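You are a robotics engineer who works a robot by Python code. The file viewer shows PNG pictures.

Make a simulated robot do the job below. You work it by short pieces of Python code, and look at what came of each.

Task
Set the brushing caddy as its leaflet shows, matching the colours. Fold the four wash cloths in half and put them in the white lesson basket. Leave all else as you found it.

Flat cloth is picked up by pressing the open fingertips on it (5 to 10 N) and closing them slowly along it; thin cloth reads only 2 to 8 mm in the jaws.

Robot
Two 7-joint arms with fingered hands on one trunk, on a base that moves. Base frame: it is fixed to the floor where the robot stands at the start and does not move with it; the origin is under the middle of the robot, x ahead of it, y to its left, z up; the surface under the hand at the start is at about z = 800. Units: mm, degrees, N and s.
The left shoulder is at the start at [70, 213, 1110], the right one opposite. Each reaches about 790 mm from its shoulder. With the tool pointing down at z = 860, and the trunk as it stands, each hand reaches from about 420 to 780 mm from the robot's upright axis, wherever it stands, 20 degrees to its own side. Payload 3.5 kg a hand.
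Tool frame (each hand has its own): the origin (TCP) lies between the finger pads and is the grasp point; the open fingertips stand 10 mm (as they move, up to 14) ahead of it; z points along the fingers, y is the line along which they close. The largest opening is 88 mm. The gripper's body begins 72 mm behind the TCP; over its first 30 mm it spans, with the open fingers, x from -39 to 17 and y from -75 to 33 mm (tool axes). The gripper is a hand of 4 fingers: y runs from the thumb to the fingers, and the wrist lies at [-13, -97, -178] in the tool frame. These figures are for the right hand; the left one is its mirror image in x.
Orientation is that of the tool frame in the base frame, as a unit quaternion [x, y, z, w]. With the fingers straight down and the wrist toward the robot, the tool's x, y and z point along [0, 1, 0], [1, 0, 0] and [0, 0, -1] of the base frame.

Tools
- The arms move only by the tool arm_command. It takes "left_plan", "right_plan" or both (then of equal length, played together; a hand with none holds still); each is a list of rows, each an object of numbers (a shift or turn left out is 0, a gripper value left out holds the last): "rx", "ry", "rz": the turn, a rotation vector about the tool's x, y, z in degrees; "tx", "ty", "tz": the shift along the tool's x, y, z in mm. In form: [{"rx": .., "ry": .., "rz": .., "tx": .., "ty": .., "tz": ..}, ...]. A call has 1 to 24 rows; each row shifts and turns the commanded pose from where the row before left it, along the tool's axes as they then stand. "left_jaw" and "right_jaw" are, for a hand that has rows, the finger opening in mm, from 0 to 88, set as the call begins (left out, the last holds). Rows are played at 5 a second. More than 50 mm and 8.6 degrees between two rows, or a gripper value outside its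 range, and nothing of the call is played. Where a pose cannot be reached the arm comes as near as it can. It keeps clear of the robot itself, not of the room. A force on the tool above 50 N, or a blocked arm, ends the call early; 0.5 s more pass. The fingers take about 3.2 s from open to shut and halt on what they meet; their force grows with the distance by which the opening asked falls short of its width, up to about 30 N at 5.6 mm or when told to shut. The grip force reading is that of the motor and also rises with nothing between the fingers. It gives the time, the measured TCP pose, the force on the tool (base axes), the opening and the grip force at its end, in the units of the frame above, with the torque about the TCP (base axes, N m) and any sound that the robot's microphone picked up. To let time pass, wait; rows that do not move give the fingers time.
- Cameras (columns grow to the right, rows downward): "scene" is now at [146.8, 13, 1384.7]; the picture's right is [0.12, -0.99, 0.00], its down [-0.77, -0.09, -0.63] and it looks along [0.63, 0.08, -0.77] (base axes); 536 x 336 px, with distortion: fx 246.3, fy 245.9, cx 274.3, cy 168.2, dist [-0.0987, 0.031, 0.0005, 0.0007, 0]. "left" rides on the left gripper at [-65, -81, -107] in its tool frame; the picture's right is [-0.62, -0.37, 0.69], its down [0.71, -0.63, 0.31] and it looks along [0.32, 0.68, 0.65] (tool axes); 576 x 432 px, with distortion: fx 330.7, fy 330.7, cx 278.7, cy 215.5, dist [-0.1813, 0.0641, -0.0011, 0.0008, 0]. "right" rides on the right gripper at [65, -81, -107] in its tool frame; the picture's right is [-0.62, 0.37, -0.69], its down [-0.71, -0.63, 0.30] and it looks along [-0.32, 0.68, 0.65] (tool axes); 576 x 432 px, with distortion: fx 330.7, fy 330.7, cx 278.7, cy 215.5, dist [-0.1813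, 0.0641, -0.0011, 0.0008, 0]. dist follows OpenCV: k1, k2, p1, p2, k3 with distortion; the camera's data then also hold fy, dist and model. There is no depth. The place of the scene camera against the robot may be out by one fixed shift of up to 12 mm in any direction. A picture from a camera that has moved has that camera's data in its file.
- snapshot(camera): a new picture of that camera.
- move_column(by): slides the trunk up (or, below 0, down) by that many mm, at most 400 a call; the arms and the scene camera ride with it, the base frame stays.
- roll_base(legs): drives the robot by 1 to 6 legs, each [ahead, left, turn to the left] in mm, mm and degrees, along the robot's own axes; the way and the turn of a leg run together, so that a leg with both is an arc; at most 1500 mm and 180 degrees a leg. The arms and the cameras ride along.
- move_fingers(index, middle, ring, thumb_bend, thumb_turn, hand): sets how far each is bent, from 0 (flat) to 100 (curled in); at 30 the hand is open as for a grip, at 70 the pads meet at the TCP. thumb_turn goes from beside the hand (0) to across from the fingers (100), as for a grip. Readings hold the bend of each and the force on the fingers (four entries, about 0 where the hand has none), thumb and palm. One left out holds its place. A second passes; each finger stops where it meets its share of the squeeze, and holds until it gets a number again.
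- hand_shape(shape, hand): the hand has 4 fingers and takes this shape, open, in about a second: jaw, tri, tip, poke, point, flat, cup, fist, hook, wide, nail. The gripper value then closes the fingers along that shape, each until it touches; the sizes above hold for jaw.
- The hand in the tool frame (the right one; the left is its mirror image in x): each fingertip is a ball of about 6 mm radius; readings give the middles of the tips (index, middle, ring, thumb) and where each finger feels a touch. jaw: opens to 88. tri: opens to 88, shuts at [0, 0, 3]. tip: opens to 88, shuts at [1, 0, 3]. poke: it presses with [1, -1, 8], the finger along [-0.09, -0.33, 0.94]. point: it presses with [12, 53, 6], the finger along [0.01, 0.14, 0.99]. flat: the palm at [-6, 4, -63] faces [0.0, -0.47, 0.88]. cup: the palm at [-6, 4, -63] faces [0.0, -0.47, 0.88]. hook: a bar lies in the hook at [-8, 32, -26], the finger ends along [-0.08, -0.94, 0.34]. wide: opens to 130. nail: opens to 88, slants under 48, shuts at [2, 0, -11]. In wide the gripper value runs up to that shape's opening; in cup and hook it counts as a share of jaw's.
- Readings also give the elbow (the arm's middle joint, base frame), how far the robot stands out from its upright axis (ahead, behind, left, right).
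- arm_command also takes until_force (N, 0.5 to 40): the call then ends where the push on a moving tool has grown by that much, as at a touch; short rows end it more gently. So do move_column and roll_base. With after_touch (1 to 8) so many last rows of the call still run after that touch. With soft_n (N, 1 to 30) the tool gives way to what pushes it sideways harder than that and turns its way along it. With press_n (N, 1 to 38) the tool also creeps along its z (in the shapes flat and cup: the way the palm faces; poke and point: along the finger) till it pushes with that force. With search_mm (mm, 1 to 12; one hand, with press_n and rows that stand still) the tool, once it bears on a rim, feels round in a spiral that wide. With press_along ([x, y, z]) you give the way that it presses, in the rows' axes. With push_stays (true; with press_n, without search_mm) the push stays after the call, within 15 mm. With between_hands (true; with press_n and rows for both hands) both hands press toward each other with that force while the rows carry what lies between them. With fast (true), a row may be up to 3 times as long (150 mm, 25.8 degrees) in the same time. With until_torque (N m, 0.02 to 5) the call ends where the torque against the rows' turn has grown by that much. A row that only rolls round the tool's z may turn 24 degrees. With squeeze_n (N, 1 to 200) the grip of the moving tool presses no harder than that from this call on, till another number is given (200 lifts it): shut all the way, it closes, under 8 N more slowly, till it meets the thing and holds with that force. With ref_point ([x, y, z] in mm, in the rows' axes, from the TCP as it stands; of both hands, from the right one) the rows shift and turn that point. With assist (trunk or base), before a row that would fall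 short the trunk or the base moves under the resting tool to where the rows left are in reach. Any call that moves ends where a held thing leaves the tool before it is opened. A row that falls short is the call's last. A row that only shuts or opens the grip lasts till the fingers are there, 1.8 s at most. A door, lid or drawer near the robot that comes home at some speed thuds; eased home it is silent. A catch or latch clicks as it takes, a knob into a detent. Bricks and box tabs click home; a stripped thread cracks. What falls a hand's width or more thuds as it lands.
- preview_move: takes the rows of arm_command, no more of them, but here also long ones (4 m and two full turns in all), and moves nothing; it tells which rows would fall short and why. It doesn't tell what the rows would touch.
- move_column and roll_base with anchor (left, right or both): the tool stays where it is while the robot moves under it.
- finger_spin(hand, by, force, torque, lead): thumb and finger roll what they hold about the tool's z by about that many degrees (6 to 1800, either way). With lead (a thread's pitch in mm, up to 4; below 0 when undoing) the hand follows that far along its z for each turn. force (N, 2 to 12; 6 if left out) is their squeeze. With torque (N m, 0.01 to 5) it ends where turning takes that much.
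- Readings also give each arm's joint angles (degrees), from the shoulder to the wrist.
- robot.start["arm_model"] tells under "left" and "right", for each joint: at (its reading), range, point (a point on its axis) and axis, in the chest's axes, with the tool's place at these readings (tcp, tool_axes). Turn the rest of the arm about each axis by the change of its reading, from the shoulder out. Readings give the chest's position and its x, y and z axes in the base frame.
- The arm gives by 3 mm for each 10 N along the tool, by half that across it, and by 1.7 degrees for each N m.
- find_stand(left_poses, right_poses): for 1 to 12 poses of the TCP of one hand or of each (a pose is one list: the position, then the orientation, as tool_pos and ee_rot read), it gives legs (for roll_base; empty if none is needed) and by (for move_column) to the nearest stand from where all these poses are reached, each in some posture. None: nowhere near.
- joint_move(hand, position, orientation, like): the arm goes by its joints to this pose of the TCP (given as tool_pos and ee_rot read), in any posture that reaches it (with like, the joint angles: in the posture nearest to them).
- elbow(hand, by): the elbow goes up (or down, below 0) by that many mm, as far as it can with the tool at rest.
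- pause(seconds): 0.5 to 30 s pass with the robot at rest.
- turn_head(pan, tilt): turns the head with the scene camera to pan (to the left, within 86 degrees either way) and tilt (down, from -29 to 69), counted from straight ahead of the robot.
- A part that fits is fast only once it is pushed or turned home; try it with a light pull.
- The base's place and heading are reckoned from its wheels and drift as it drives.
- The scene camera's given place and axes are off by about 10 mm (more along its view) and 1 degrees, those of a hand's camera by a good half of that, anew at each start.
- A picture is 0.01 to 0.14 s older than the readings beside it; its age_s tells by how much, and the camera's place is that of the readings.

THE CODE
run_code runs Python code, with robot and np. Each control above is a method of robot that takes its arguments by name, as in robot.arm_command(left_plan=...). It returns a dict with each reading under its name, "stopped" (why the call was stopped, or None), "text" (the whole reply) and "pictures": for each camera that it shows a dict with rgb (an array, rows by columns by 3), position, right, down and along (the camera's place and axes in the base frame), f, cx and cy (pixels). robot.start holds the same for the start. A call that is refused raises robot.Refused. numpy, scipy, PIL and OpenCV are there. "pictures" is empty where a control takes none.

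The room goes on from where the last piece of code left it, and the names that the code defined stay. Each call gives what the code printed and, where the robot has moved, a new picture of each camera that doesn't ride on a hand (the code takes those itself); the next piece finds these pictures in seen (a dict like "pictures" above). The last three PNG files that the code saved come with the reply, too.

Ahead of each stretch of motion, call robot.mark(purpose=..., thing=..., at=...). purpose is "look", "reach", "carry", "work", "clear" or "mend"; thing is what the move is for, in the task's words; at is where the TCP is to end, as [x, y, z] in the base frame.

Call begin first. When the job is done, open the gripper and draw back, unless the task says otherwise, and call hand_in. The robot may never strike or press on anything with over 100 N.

Request:
begin()

```text
The code runs in /workdir/runs/start0.
time: 0.0
left_tool_pos: [465.9, 313.6, 1072.8]
left_ee_rot: [0.708, 0.706, -0.002, -0.004]
left_contact_force: [0.0, 0.0, 0.0]
left_torque: [0.0, 0.0, 0.0]
left_opening: 87.6
left_grasp_force: 0.1
left_shape: jaw
left_bend: [30.0, 30.0, 30.0, 30.0, 97.0]
left_finger forces: [0.1, 0.0, 0.0, 0.1, 0.0, 0.0]
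left_fingertips: [[-4.4, 48.6, 2.2], [9.8, 50.1, 3.7], [22.6, 49.8, 0.0], [-0.3, -49.7, 1.6]]
left_joint angles: [156.7, 60.4, 51.7, 114.7, 73.6, -8.1, -39.6]
left_elbow: [152.0, 458.1, 1254.2]
right_tool_pos: [559.6, -56.1, 1044.0]
right_ee_rot: [0.707, 0.707, -0.004, 0.002]
right_contact_force: [0.0, 0.0, 0.0]
right_torque: [0.0, 0.0, 0.0]
right_opening: 87.6
right_grasp_force: 0.0
right_shape: jaw
right_bend: [30.0, 30.0, 30.0, 30.0, 97.0]
right_finger forces: [0.1, 0.0, 0.0, 0.1, 0.0, 0.0]
right_fingertips: [[4.5, 48.9, 1.6], [-9.0, 50.2, 3.3], [-23.2, 49.7, -0.4], [0.1, -49.2, 1.2]]
right_joint angles: [140.7, 8.9, 51.3, 93.4, 53.1, -11.5, -6.7]
right_elbow: [271.0, -236.0, 1327.0]
trunk travel left (down, up): [-673.0, 167.0]
robot x, y, heading: [1.8, -0.7, 0.1]
stands out: [620.0, 260.0, 540.0, 300.0]
chest position: [3.2, 1.4, 1109.5]
chest axes: [[1.0, 0.0, -0.0028], [0.0, 1.0, -0.0012], [0.0028, 0.0012, 1.0]]
head pan, tilt: [6.9, 50.6]
at 0 s; pictures: scene
```

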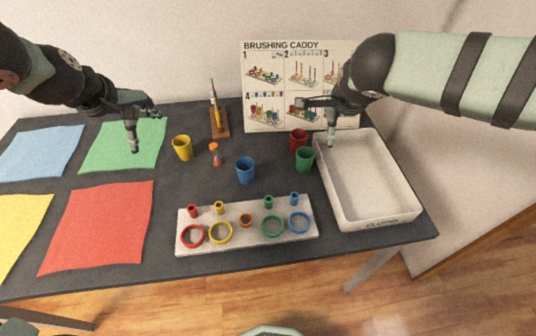

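```python
import numpy as np, cv2
from PIL import Image
print(robot.start.keys())
def save(p,name,scale=2,crop=None):
    im=p['rgb'] if isinstance(p,dict) else p
    if crop is not None:
        x0,y0,x1,y1=crop; im=im[y0:y1,x0:x1]
    im=cv2.resize(np.ascontiguousarray(im),None,fx=scale,fy=scale,interpolation=cv2.INTER_CUBIC)
    Image.fromarray(im).save(name)
S0=robot.start['pictures']['scene']
print({k:v for k,v in S0.items() if k!='rgb'})
save(S0,'s0.png',3)
L=robot.snapshot(camera='left'); R=robot.snapshot(camera='right')
print(L.keys())
L0=L['pictures']['left'];R0=R['pictures']['right']
print({k:v for k,v in L0.items() if k!='rgb'})
save(L0,'l0.png',2);save(R0,'r0.png',2)
print(robot.start['arm_model'])
```

```text
dict_keys(['stopped', 'text', 'time', 'left_tool_pos', 'left_ee_rot', 'left_contact_force', 'left_torque', 'left_opening', 'left_grasp_force', 'left_shape', 'left_bend', 'left_finger forces', 'left_fingertips', 'left_joint angles', 'left_elbow', 'right_tool_pos', 'right_ee_rot', 'right_contact_force', 'right_torque', 'right_opening', 'right_grasp_force', 'right_shape', 'right_bend', 'right_finger forces', 'right_fingertips', 'right_joint angles', 'right_elbow', 'trunk travel left (down, up)', 'robot x, y, heading', 'stands out', 'chest position', 'chest axes', 'head pan, tilt', 'pictures', 'arm_model'])
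{'position': array([ 146.8,   13. , 1384.7]), 'right': array([ 1.202e-01, -9.928e-01,  9.000e-04]), 'down': array([-0.7691, -0.0937, -0.6322]), 'along': array([ 0.6277,  0.0753, -0.7748]), 'f': 246.3, 'cx': 274.3, 'cy': 168.2, 'fy': 245.9, 'dist': array([-0.0987,  0.031 ,  0.0005,  0.0007,  0.    ]), 'model': 'radial', 'age_s': 0.034}
dict_keys(['stopped', 'text', 'taken', 'pictures'])
{'position': array([ 385. ,  248.9, 1181. ]), 'right': array([-0.3753, -0.6177, -0.6911]), 'down': array([-0.6309,  0.7165, -0.2977]), 'along': array([ 0.6791,  0.3242, -0.6586]), 'f': 330.7, 'cx': 278.7, 'cy': 215.5, 'fy': 330.7, 'dist': array([-0.1813,  0.0641, -0.0011,  0.0008,  0.    ]), 'model': 'radial', 'age_s': 0.038}
{'left': {'at': [156.71, 60.43, 51.69, 114.75, 73.6, -8.13, -39.65], 'range': [[-66.0, 170.0], [-23.0, 147.0], [-147.0, 147.0], [2.0, 144.0], [-84.0, 84.0], [-115.0, 115.0], [-172.0, 172.0]], 'point': [[66.8, 144.0, 0.5], [66.8, 211.5, 0.6], [84.0, 288.5, 40.9], [148.3, 456.8, 145.9], [314.2, 316.3, 197.5], [363.5, 322.9, 145.0], [396.5, 323.1, 101.0]], 'axis': [[0.0, -1.0, -0.0012], [-0.9196, -0.0005, 0.3928], [-0.1938, -0.8692, -0.4549], [0.5098, 0.3069, -0.8037], [0.5269, 0.6271, 0.5737], [0.5084, -0.7735, 0.3785], [-0.5997, -0.0026, 0.8002]], 'slides': [False, False, False, False, False, False, False], 'tcp': [459.8, 311.0, -33.1], 'tool_axes': [[0.0029, 1.0, 0.0054], [1.0, -0.0029, -0.0027], [-0.0027, 0.0054, -1.0]]}, 'right': {'at': [140.74, 8.89, 51.28, 93.38, 53.12, -11.48, -6.69], 'range': [[-66.0, 170.0], [-23.0, 147.0], [-147.0, 147.0], [2.0, 144.0], [-84.0, 84.0], [-115.0, 115.0], [-172.0, 172.0]], 'point': [[66.8, -146.8, 0.2], [66.8, -214.3, 0.1], [122.0, -228.0, 68.0], [266.9, -237.8, 217.6], [402.0, -68.4, 162.9], [456.2, -70.3, 115.1], [489.4, -70.5,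 71.2]], 'axis': [[0.0, -1.0, -0.0012], [0.7761, 0.0008, -0.6306], [0.623, -0.1555, 0.7666], [-0.5445, 0.6174, 0.5678], [-0.6551, 0.1097, -0.7476], [-0.0922, -0.9936, -0.065], [0.6045, -0.0039, -0.7966]], 'slides': [False, False, False, False, False, False, False], 'tcp': [553.7, -58.6, -62.5], 'tool_axes': [[-0.0006, 1.0, -0.0054], [1.0, 0.0006, 0.0034], [0.0034, -0.0054, -1.0]]}}
at 0 s; pictures: s0.png, l0.png, r0.png
```

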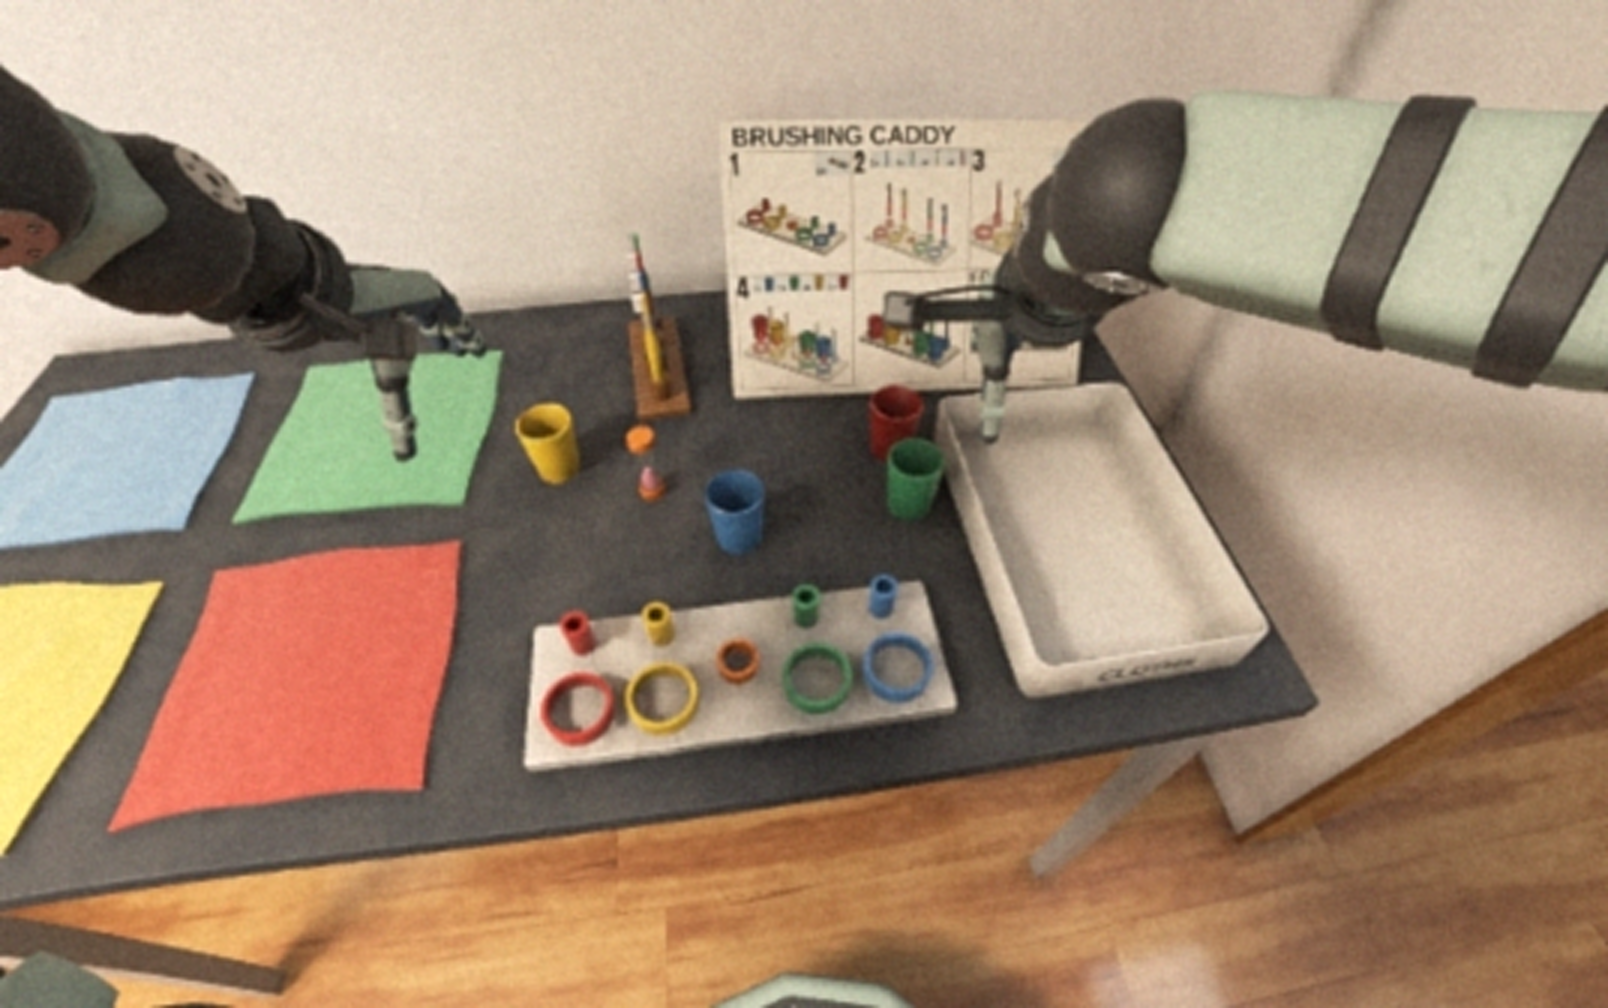

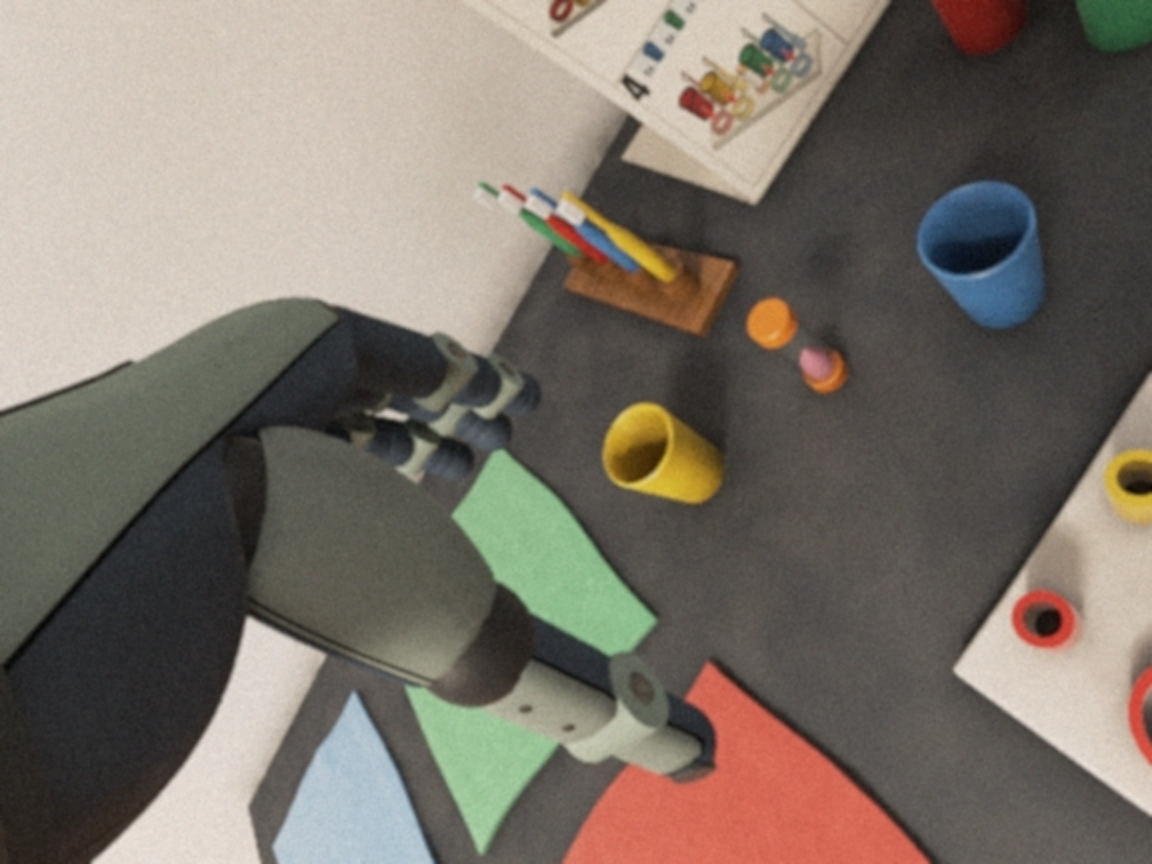

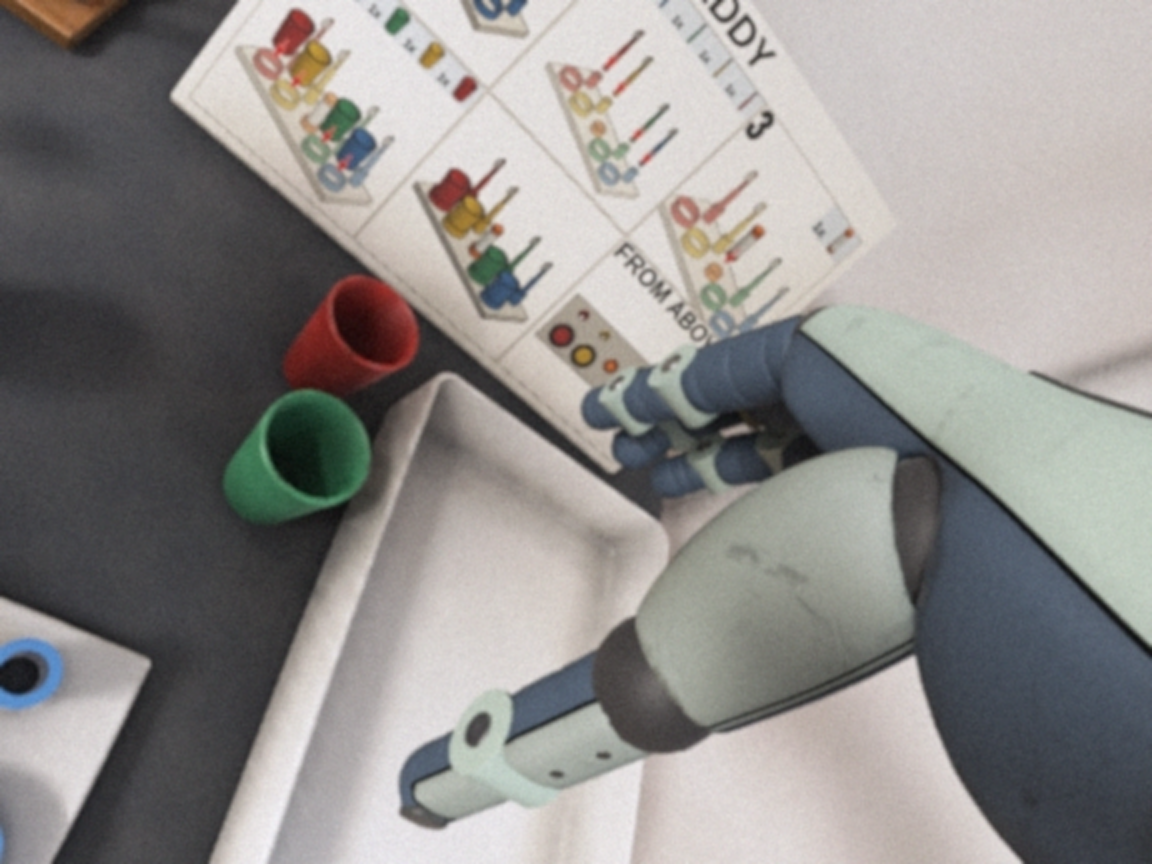

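```python
from scipy.spatial.transform import Rotation as Rot
def snap(cam,n=6):
    ps=[robot.snapshot(camera=cam)['pictures'][cam] for _ in range(n)]
    p=dict(ps[-1]); p['rgb']=np.clip(np.mean([q['rgb'].astype(np.float32) for q in ps],0),0,255).astype(np.uint8)
    return p
def KD(p): return np.array([[p['f'],0,p['cx']],[0,p.get('fy',p['f']),p['cy']],[0,0,1.]]),np.array(p['dist'],float)
def RC(p):
    M=np.array([p['right'],p['down'],p['along']],float)
    u,s,vt=np.linalg.svd(M); return u@vt
def ray(p,uv):
    K,D=KD(p)
    x=cv2.undistortPointsIter(np.array([[uv]],float),K,D,None,None,(cv2.TERM_CRITERIA_COUNT|cv2.TERM_CRITERIA_EPS,100,1e-10))[0,0]
    d=RC(p).T@np.array([x[0],x[1],1]); return np.array(p['position'],float),d/np.linalg.norm(d)
def onz(p,uv,z):
    o,d=ray(p,uv); return o+d*(z-o[2])/d[2]
def proj(p,X):
    X=np.atleast_2d(np.array(X,float)); K,D=KD(p)
    c=(X-np.array(p['position']))@RC(p).T
    x=c[:,0]/c[:,2];y=c[:,1]/c[:,2];r2=x*x+y*y
    k=1+D[0]*r2+D[1]*r2*r2+D[4]*r2**3
    xd=x*k+2*D[2]*x*y+D[3]*(r2+2*x*x); yd=y*k+D[2]*(r2+2*y*y)+2*D[3]*x*y
    uv=np.stack([K[0,0]*xd+K[0,2],K[1,1]*yd+K[1,2]],1)
    uv[c[:,2]<=1]=-1e4
    return uv
def tri(obs):
    A=np.zeros((3,3));b=np.zeros(3);rs=[]
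    for p,uv in obs:
        o,d=ray(p,uv);M=np.eye(3)-np.outer(d,d);A+=M;b+=M@o;rs.append((o,M))
    X=np.linalg.solve(A,b)
    return X,[float(np.linalg.norm(M@(X-o))) for o,M in rs]
def ortho(p,x0,x1,y0,y1,z,res=1.0,grid=50):
    xs=np.arange(x1,x0,-res); ys=np.arange(y1,y0,-res)
    XX,YY=np.meshgrid(xs,ys,indexing='ij')
    uv=proj(p,np.stack([XX.ravel(),YY.ravel(),np.full(XX.size,z)],1)).astype(np.float32)
    im=cv2.remap(p['rgb'],uv[:,0].reshape(XX.shape),uv[:,1].reshape(XX.shape),cv2.INTER_CUBIC)
    if grid:
        ov=im.copy()
        for x in range(int(np.ceil(x0/grid)*grid),int(x1),grid):
            r=int(round((x1-x)/res)); cv2.line(ov,(0,r),(im.shape[1],r),(0,255,255),1); cv2.putText(im,str(x),(2,r-2),0,0.4,(255,255,0),1); cv2.putText(ov,str(x),(2,r-2),0,0.4,(255,255,0),1)
        for y in range(int(np.ceil(y0/grid)*grid),int(y1),grid):
            c=int(round((y1-y)/res)); cv2.line(ov,(c,0),(c,im.shape[0]),(0,255,255),1); cv2.putText(im,str(y),(c+2,12),0,0.4,(255,255,0),1);cv2.putText(ov,str(y),(c+2,12),0,0.4,(255,255,0),1)
        im=cv2.addWeighted(im,0.7,ov,0.3,0)
    return im
def zoom(p,name,crop,scale,step=10):
    x0,y0,x1,y1=crop
    rgb=p['rgb'] if isinstance(p,dict) else p
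    im=cv2.resize(np.ascontiguousarray(rgb[y0:y1,x0:x1]),None,fx=scale,fy=scale,interpolation=cv2.INTER_CUBIC)
    if step:
        for x in range((x0//step+1)*step,x1,step):
            c=int((x-x0+.5)*scale); cv2.line(im,(c,0),(c,8),(255,255,0),1); cv2.putText(im,str(x),(c-10,20),0,0.35,(255,255,0),1)
        for y in range((y0//step+1)*step,y1,step):
            r=int((y-y0+.5)*scale); cv2.line(im,(0,r),(8,r),(255,255,0),1); cv2.putText(im,str(y),(10,r+4),0,0.35,(255,255,0),1)
    if name: Image.fromarray(im).save(name)
    return im
S0=snap('scene',12);L0=snap('left',12);R0=snap('right',12)
# leaflet corners
obs={'BL':[(S0,(244.3,132.5)),(L0,(377,102)),(R0,(85,48.5))],'TR':[(R0,(449,108))]}
print(tri(obs['BL']))
im=R0['rgb']
M=cv2.getRotationMatrix2D((265,110),45,3.4); M[:,2]+=np.array([700,550])-np.array([265,110])
Image.fromarray(cv2.warpAffine(im,M,(1400,1100),flags=cv2.INTER_CUBIC)).save('leaf.png')
zoom(S0,'leafS.png',(235,35,370,140),9)
Image.fromarray(ortho(S0,250,950,-350,900,800)).save('o.png')
```

```text
(array([776.60298276, 190.32348775, 796.4046308 ]), [5.748833407928083, 3.416907180841797, 2.9721117452261714])
at 0 s; pictures: leaf.png, leafS.png, o.png
```

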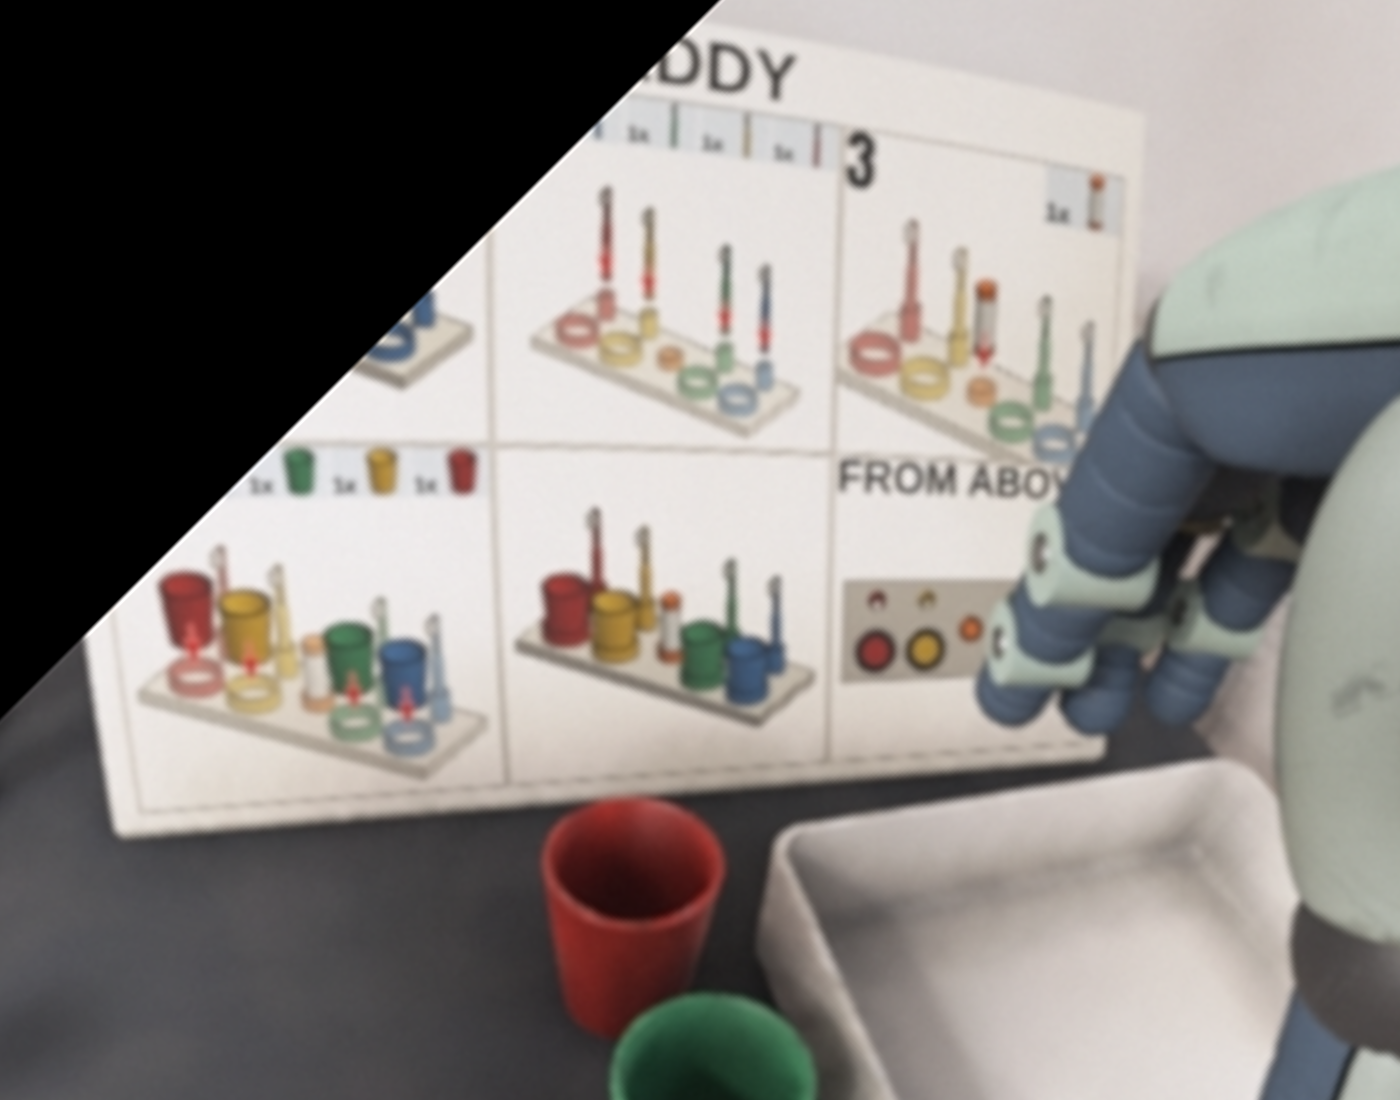

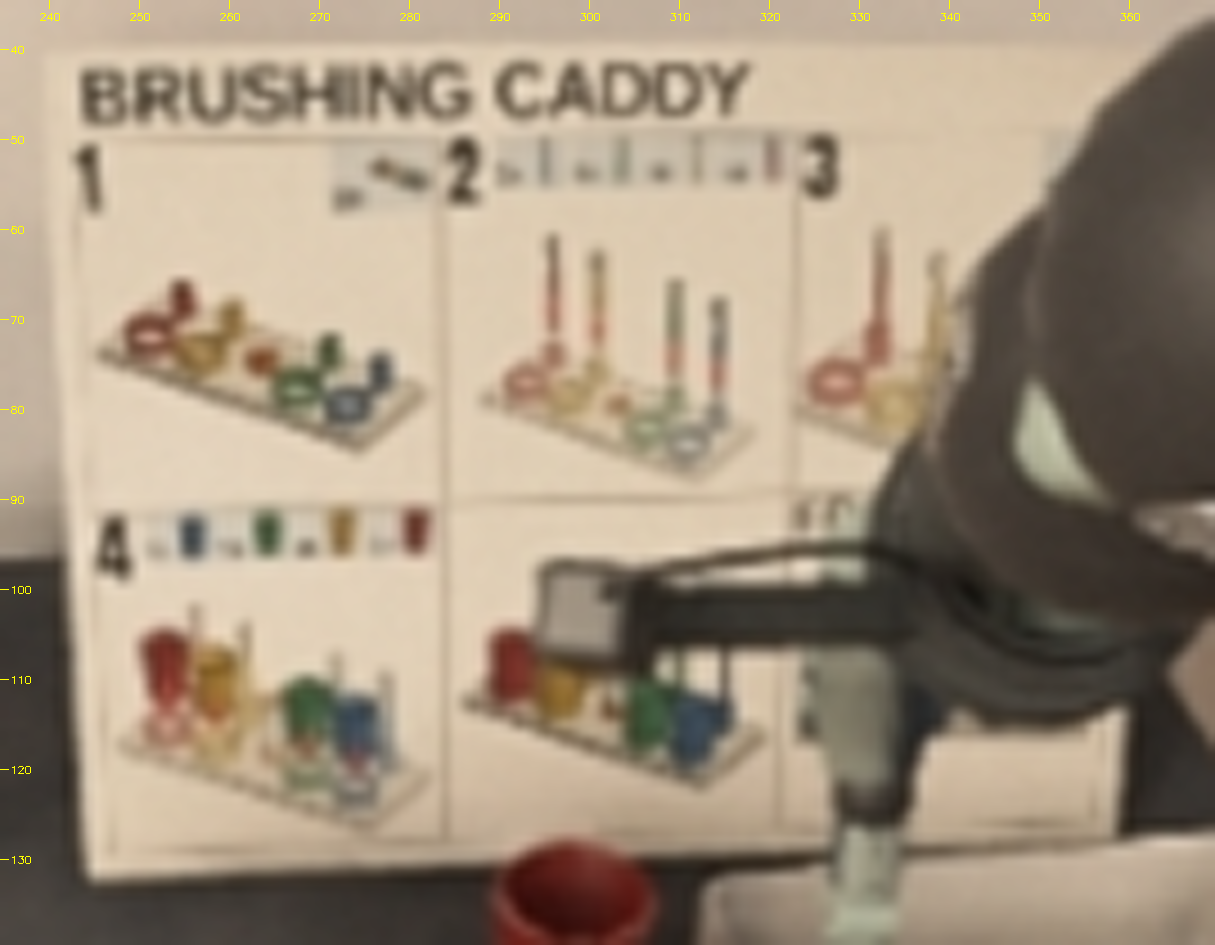

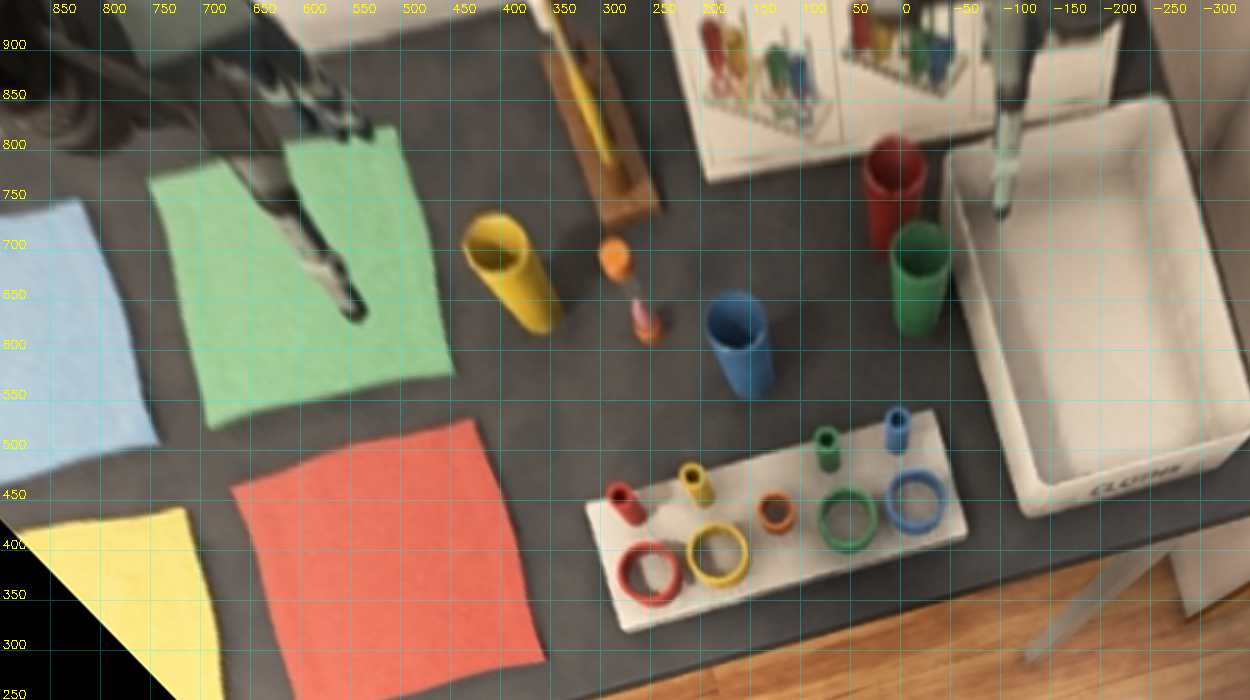

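```python
zoom(S0,'a.png',(165,180,330,265),9)
zoom(L0,'b.png',(225,80,440,260),6)
zoom(S0,'c.png',(165,70,325,195),8)
for uv in [(413,279),(535,207),(400,251),(346,291),(93,328),(437,236),(0,300),(18,119),(365,108)]:
    print(uv,onz(S0,uv,0).round(),onz(S0,uv,800).round())
```

```text
(413, 279) [ 581. -702.    0.] [ 330. -289.  800.]
(535, 207) [ 1144. -1677.     0.] [ 568. -701.  800.]
(400, 251) [ 736. -657.    0.] [ 396. -270.  800.]
(346, 291) [ 484. -328.    0.] [ 289. -131.  800.]
(93, 328) [140. 920.   0.] [144. 396. 800.]
(437, 236) [ 855. -910.   -0.] [ 446. -377.  800.]
(0, 300) [ 190. 1493.    0.] [165. 638. 800.]
(18, 119) [1578. 2654.    0.] [ 751. 1128.  800.]
(365, 108) [2088. -601.    0.] [ 967. -246.  800.]
at 0 s; pictures: a.png, b.png, c.png
```

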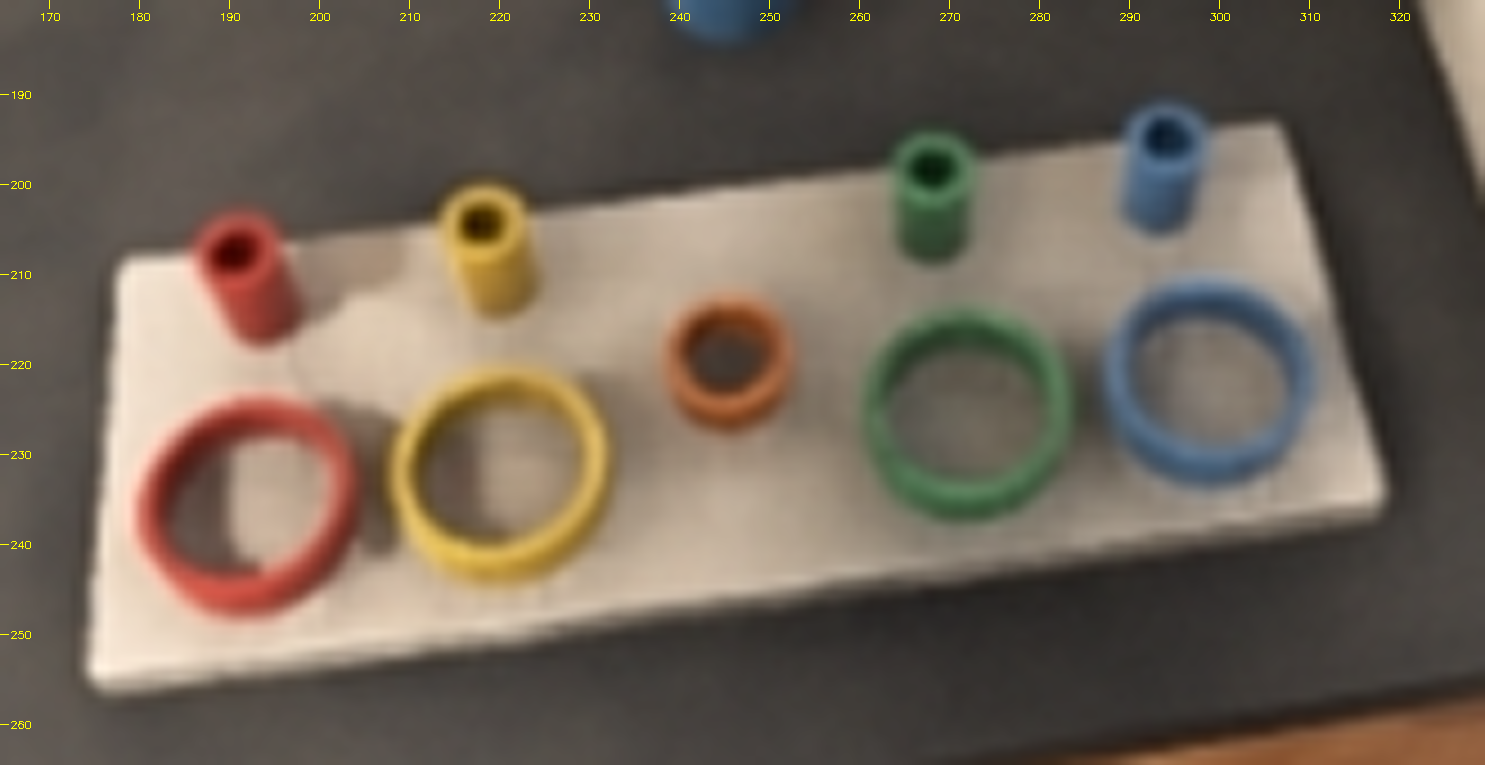

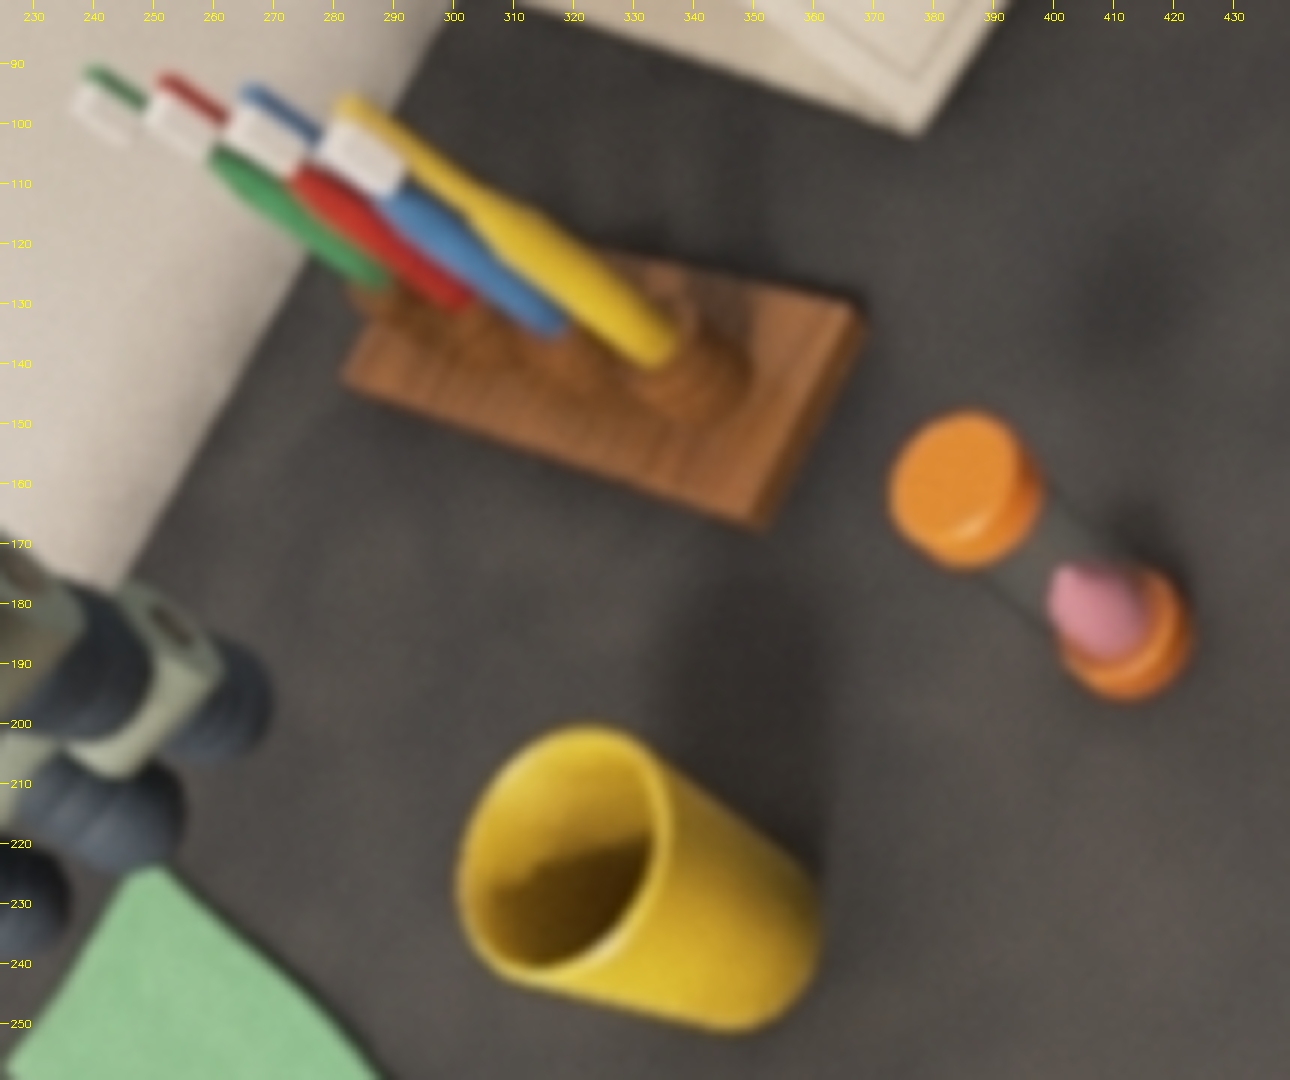

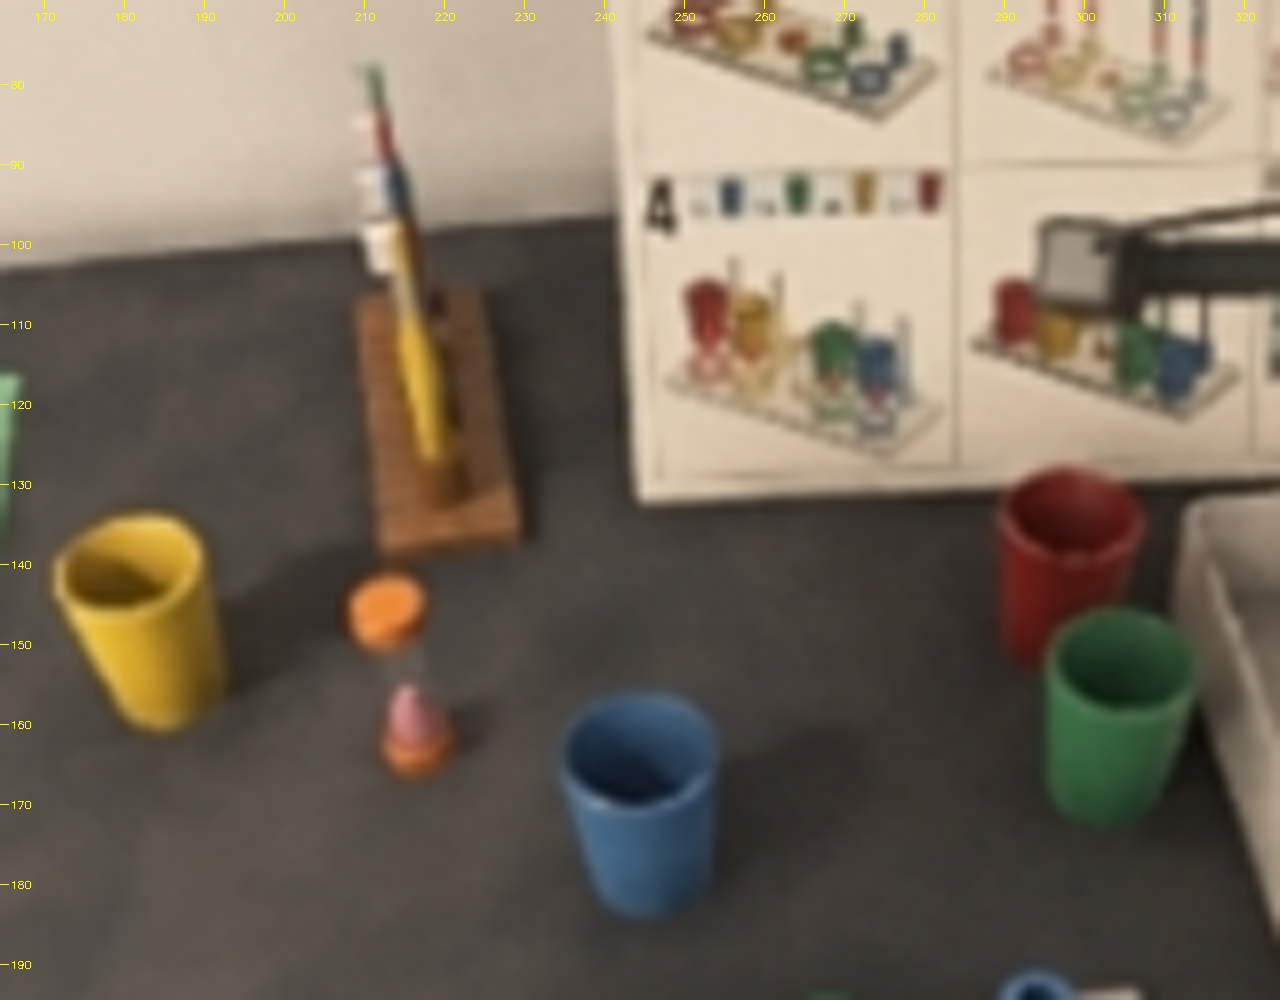

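```python
zoom(L0,'a.png',(440,70,576,432),4)
zoom(R0,'b.png',(0,0,340,432),3,20)
def rectify_leaf(p,uvs,size=(1400,1000)):
    pass
zoom(R0,'c.png',(195,70,330,200),9)
```

```text
at 0 s; pictures: a.png, b.png, c.png
```

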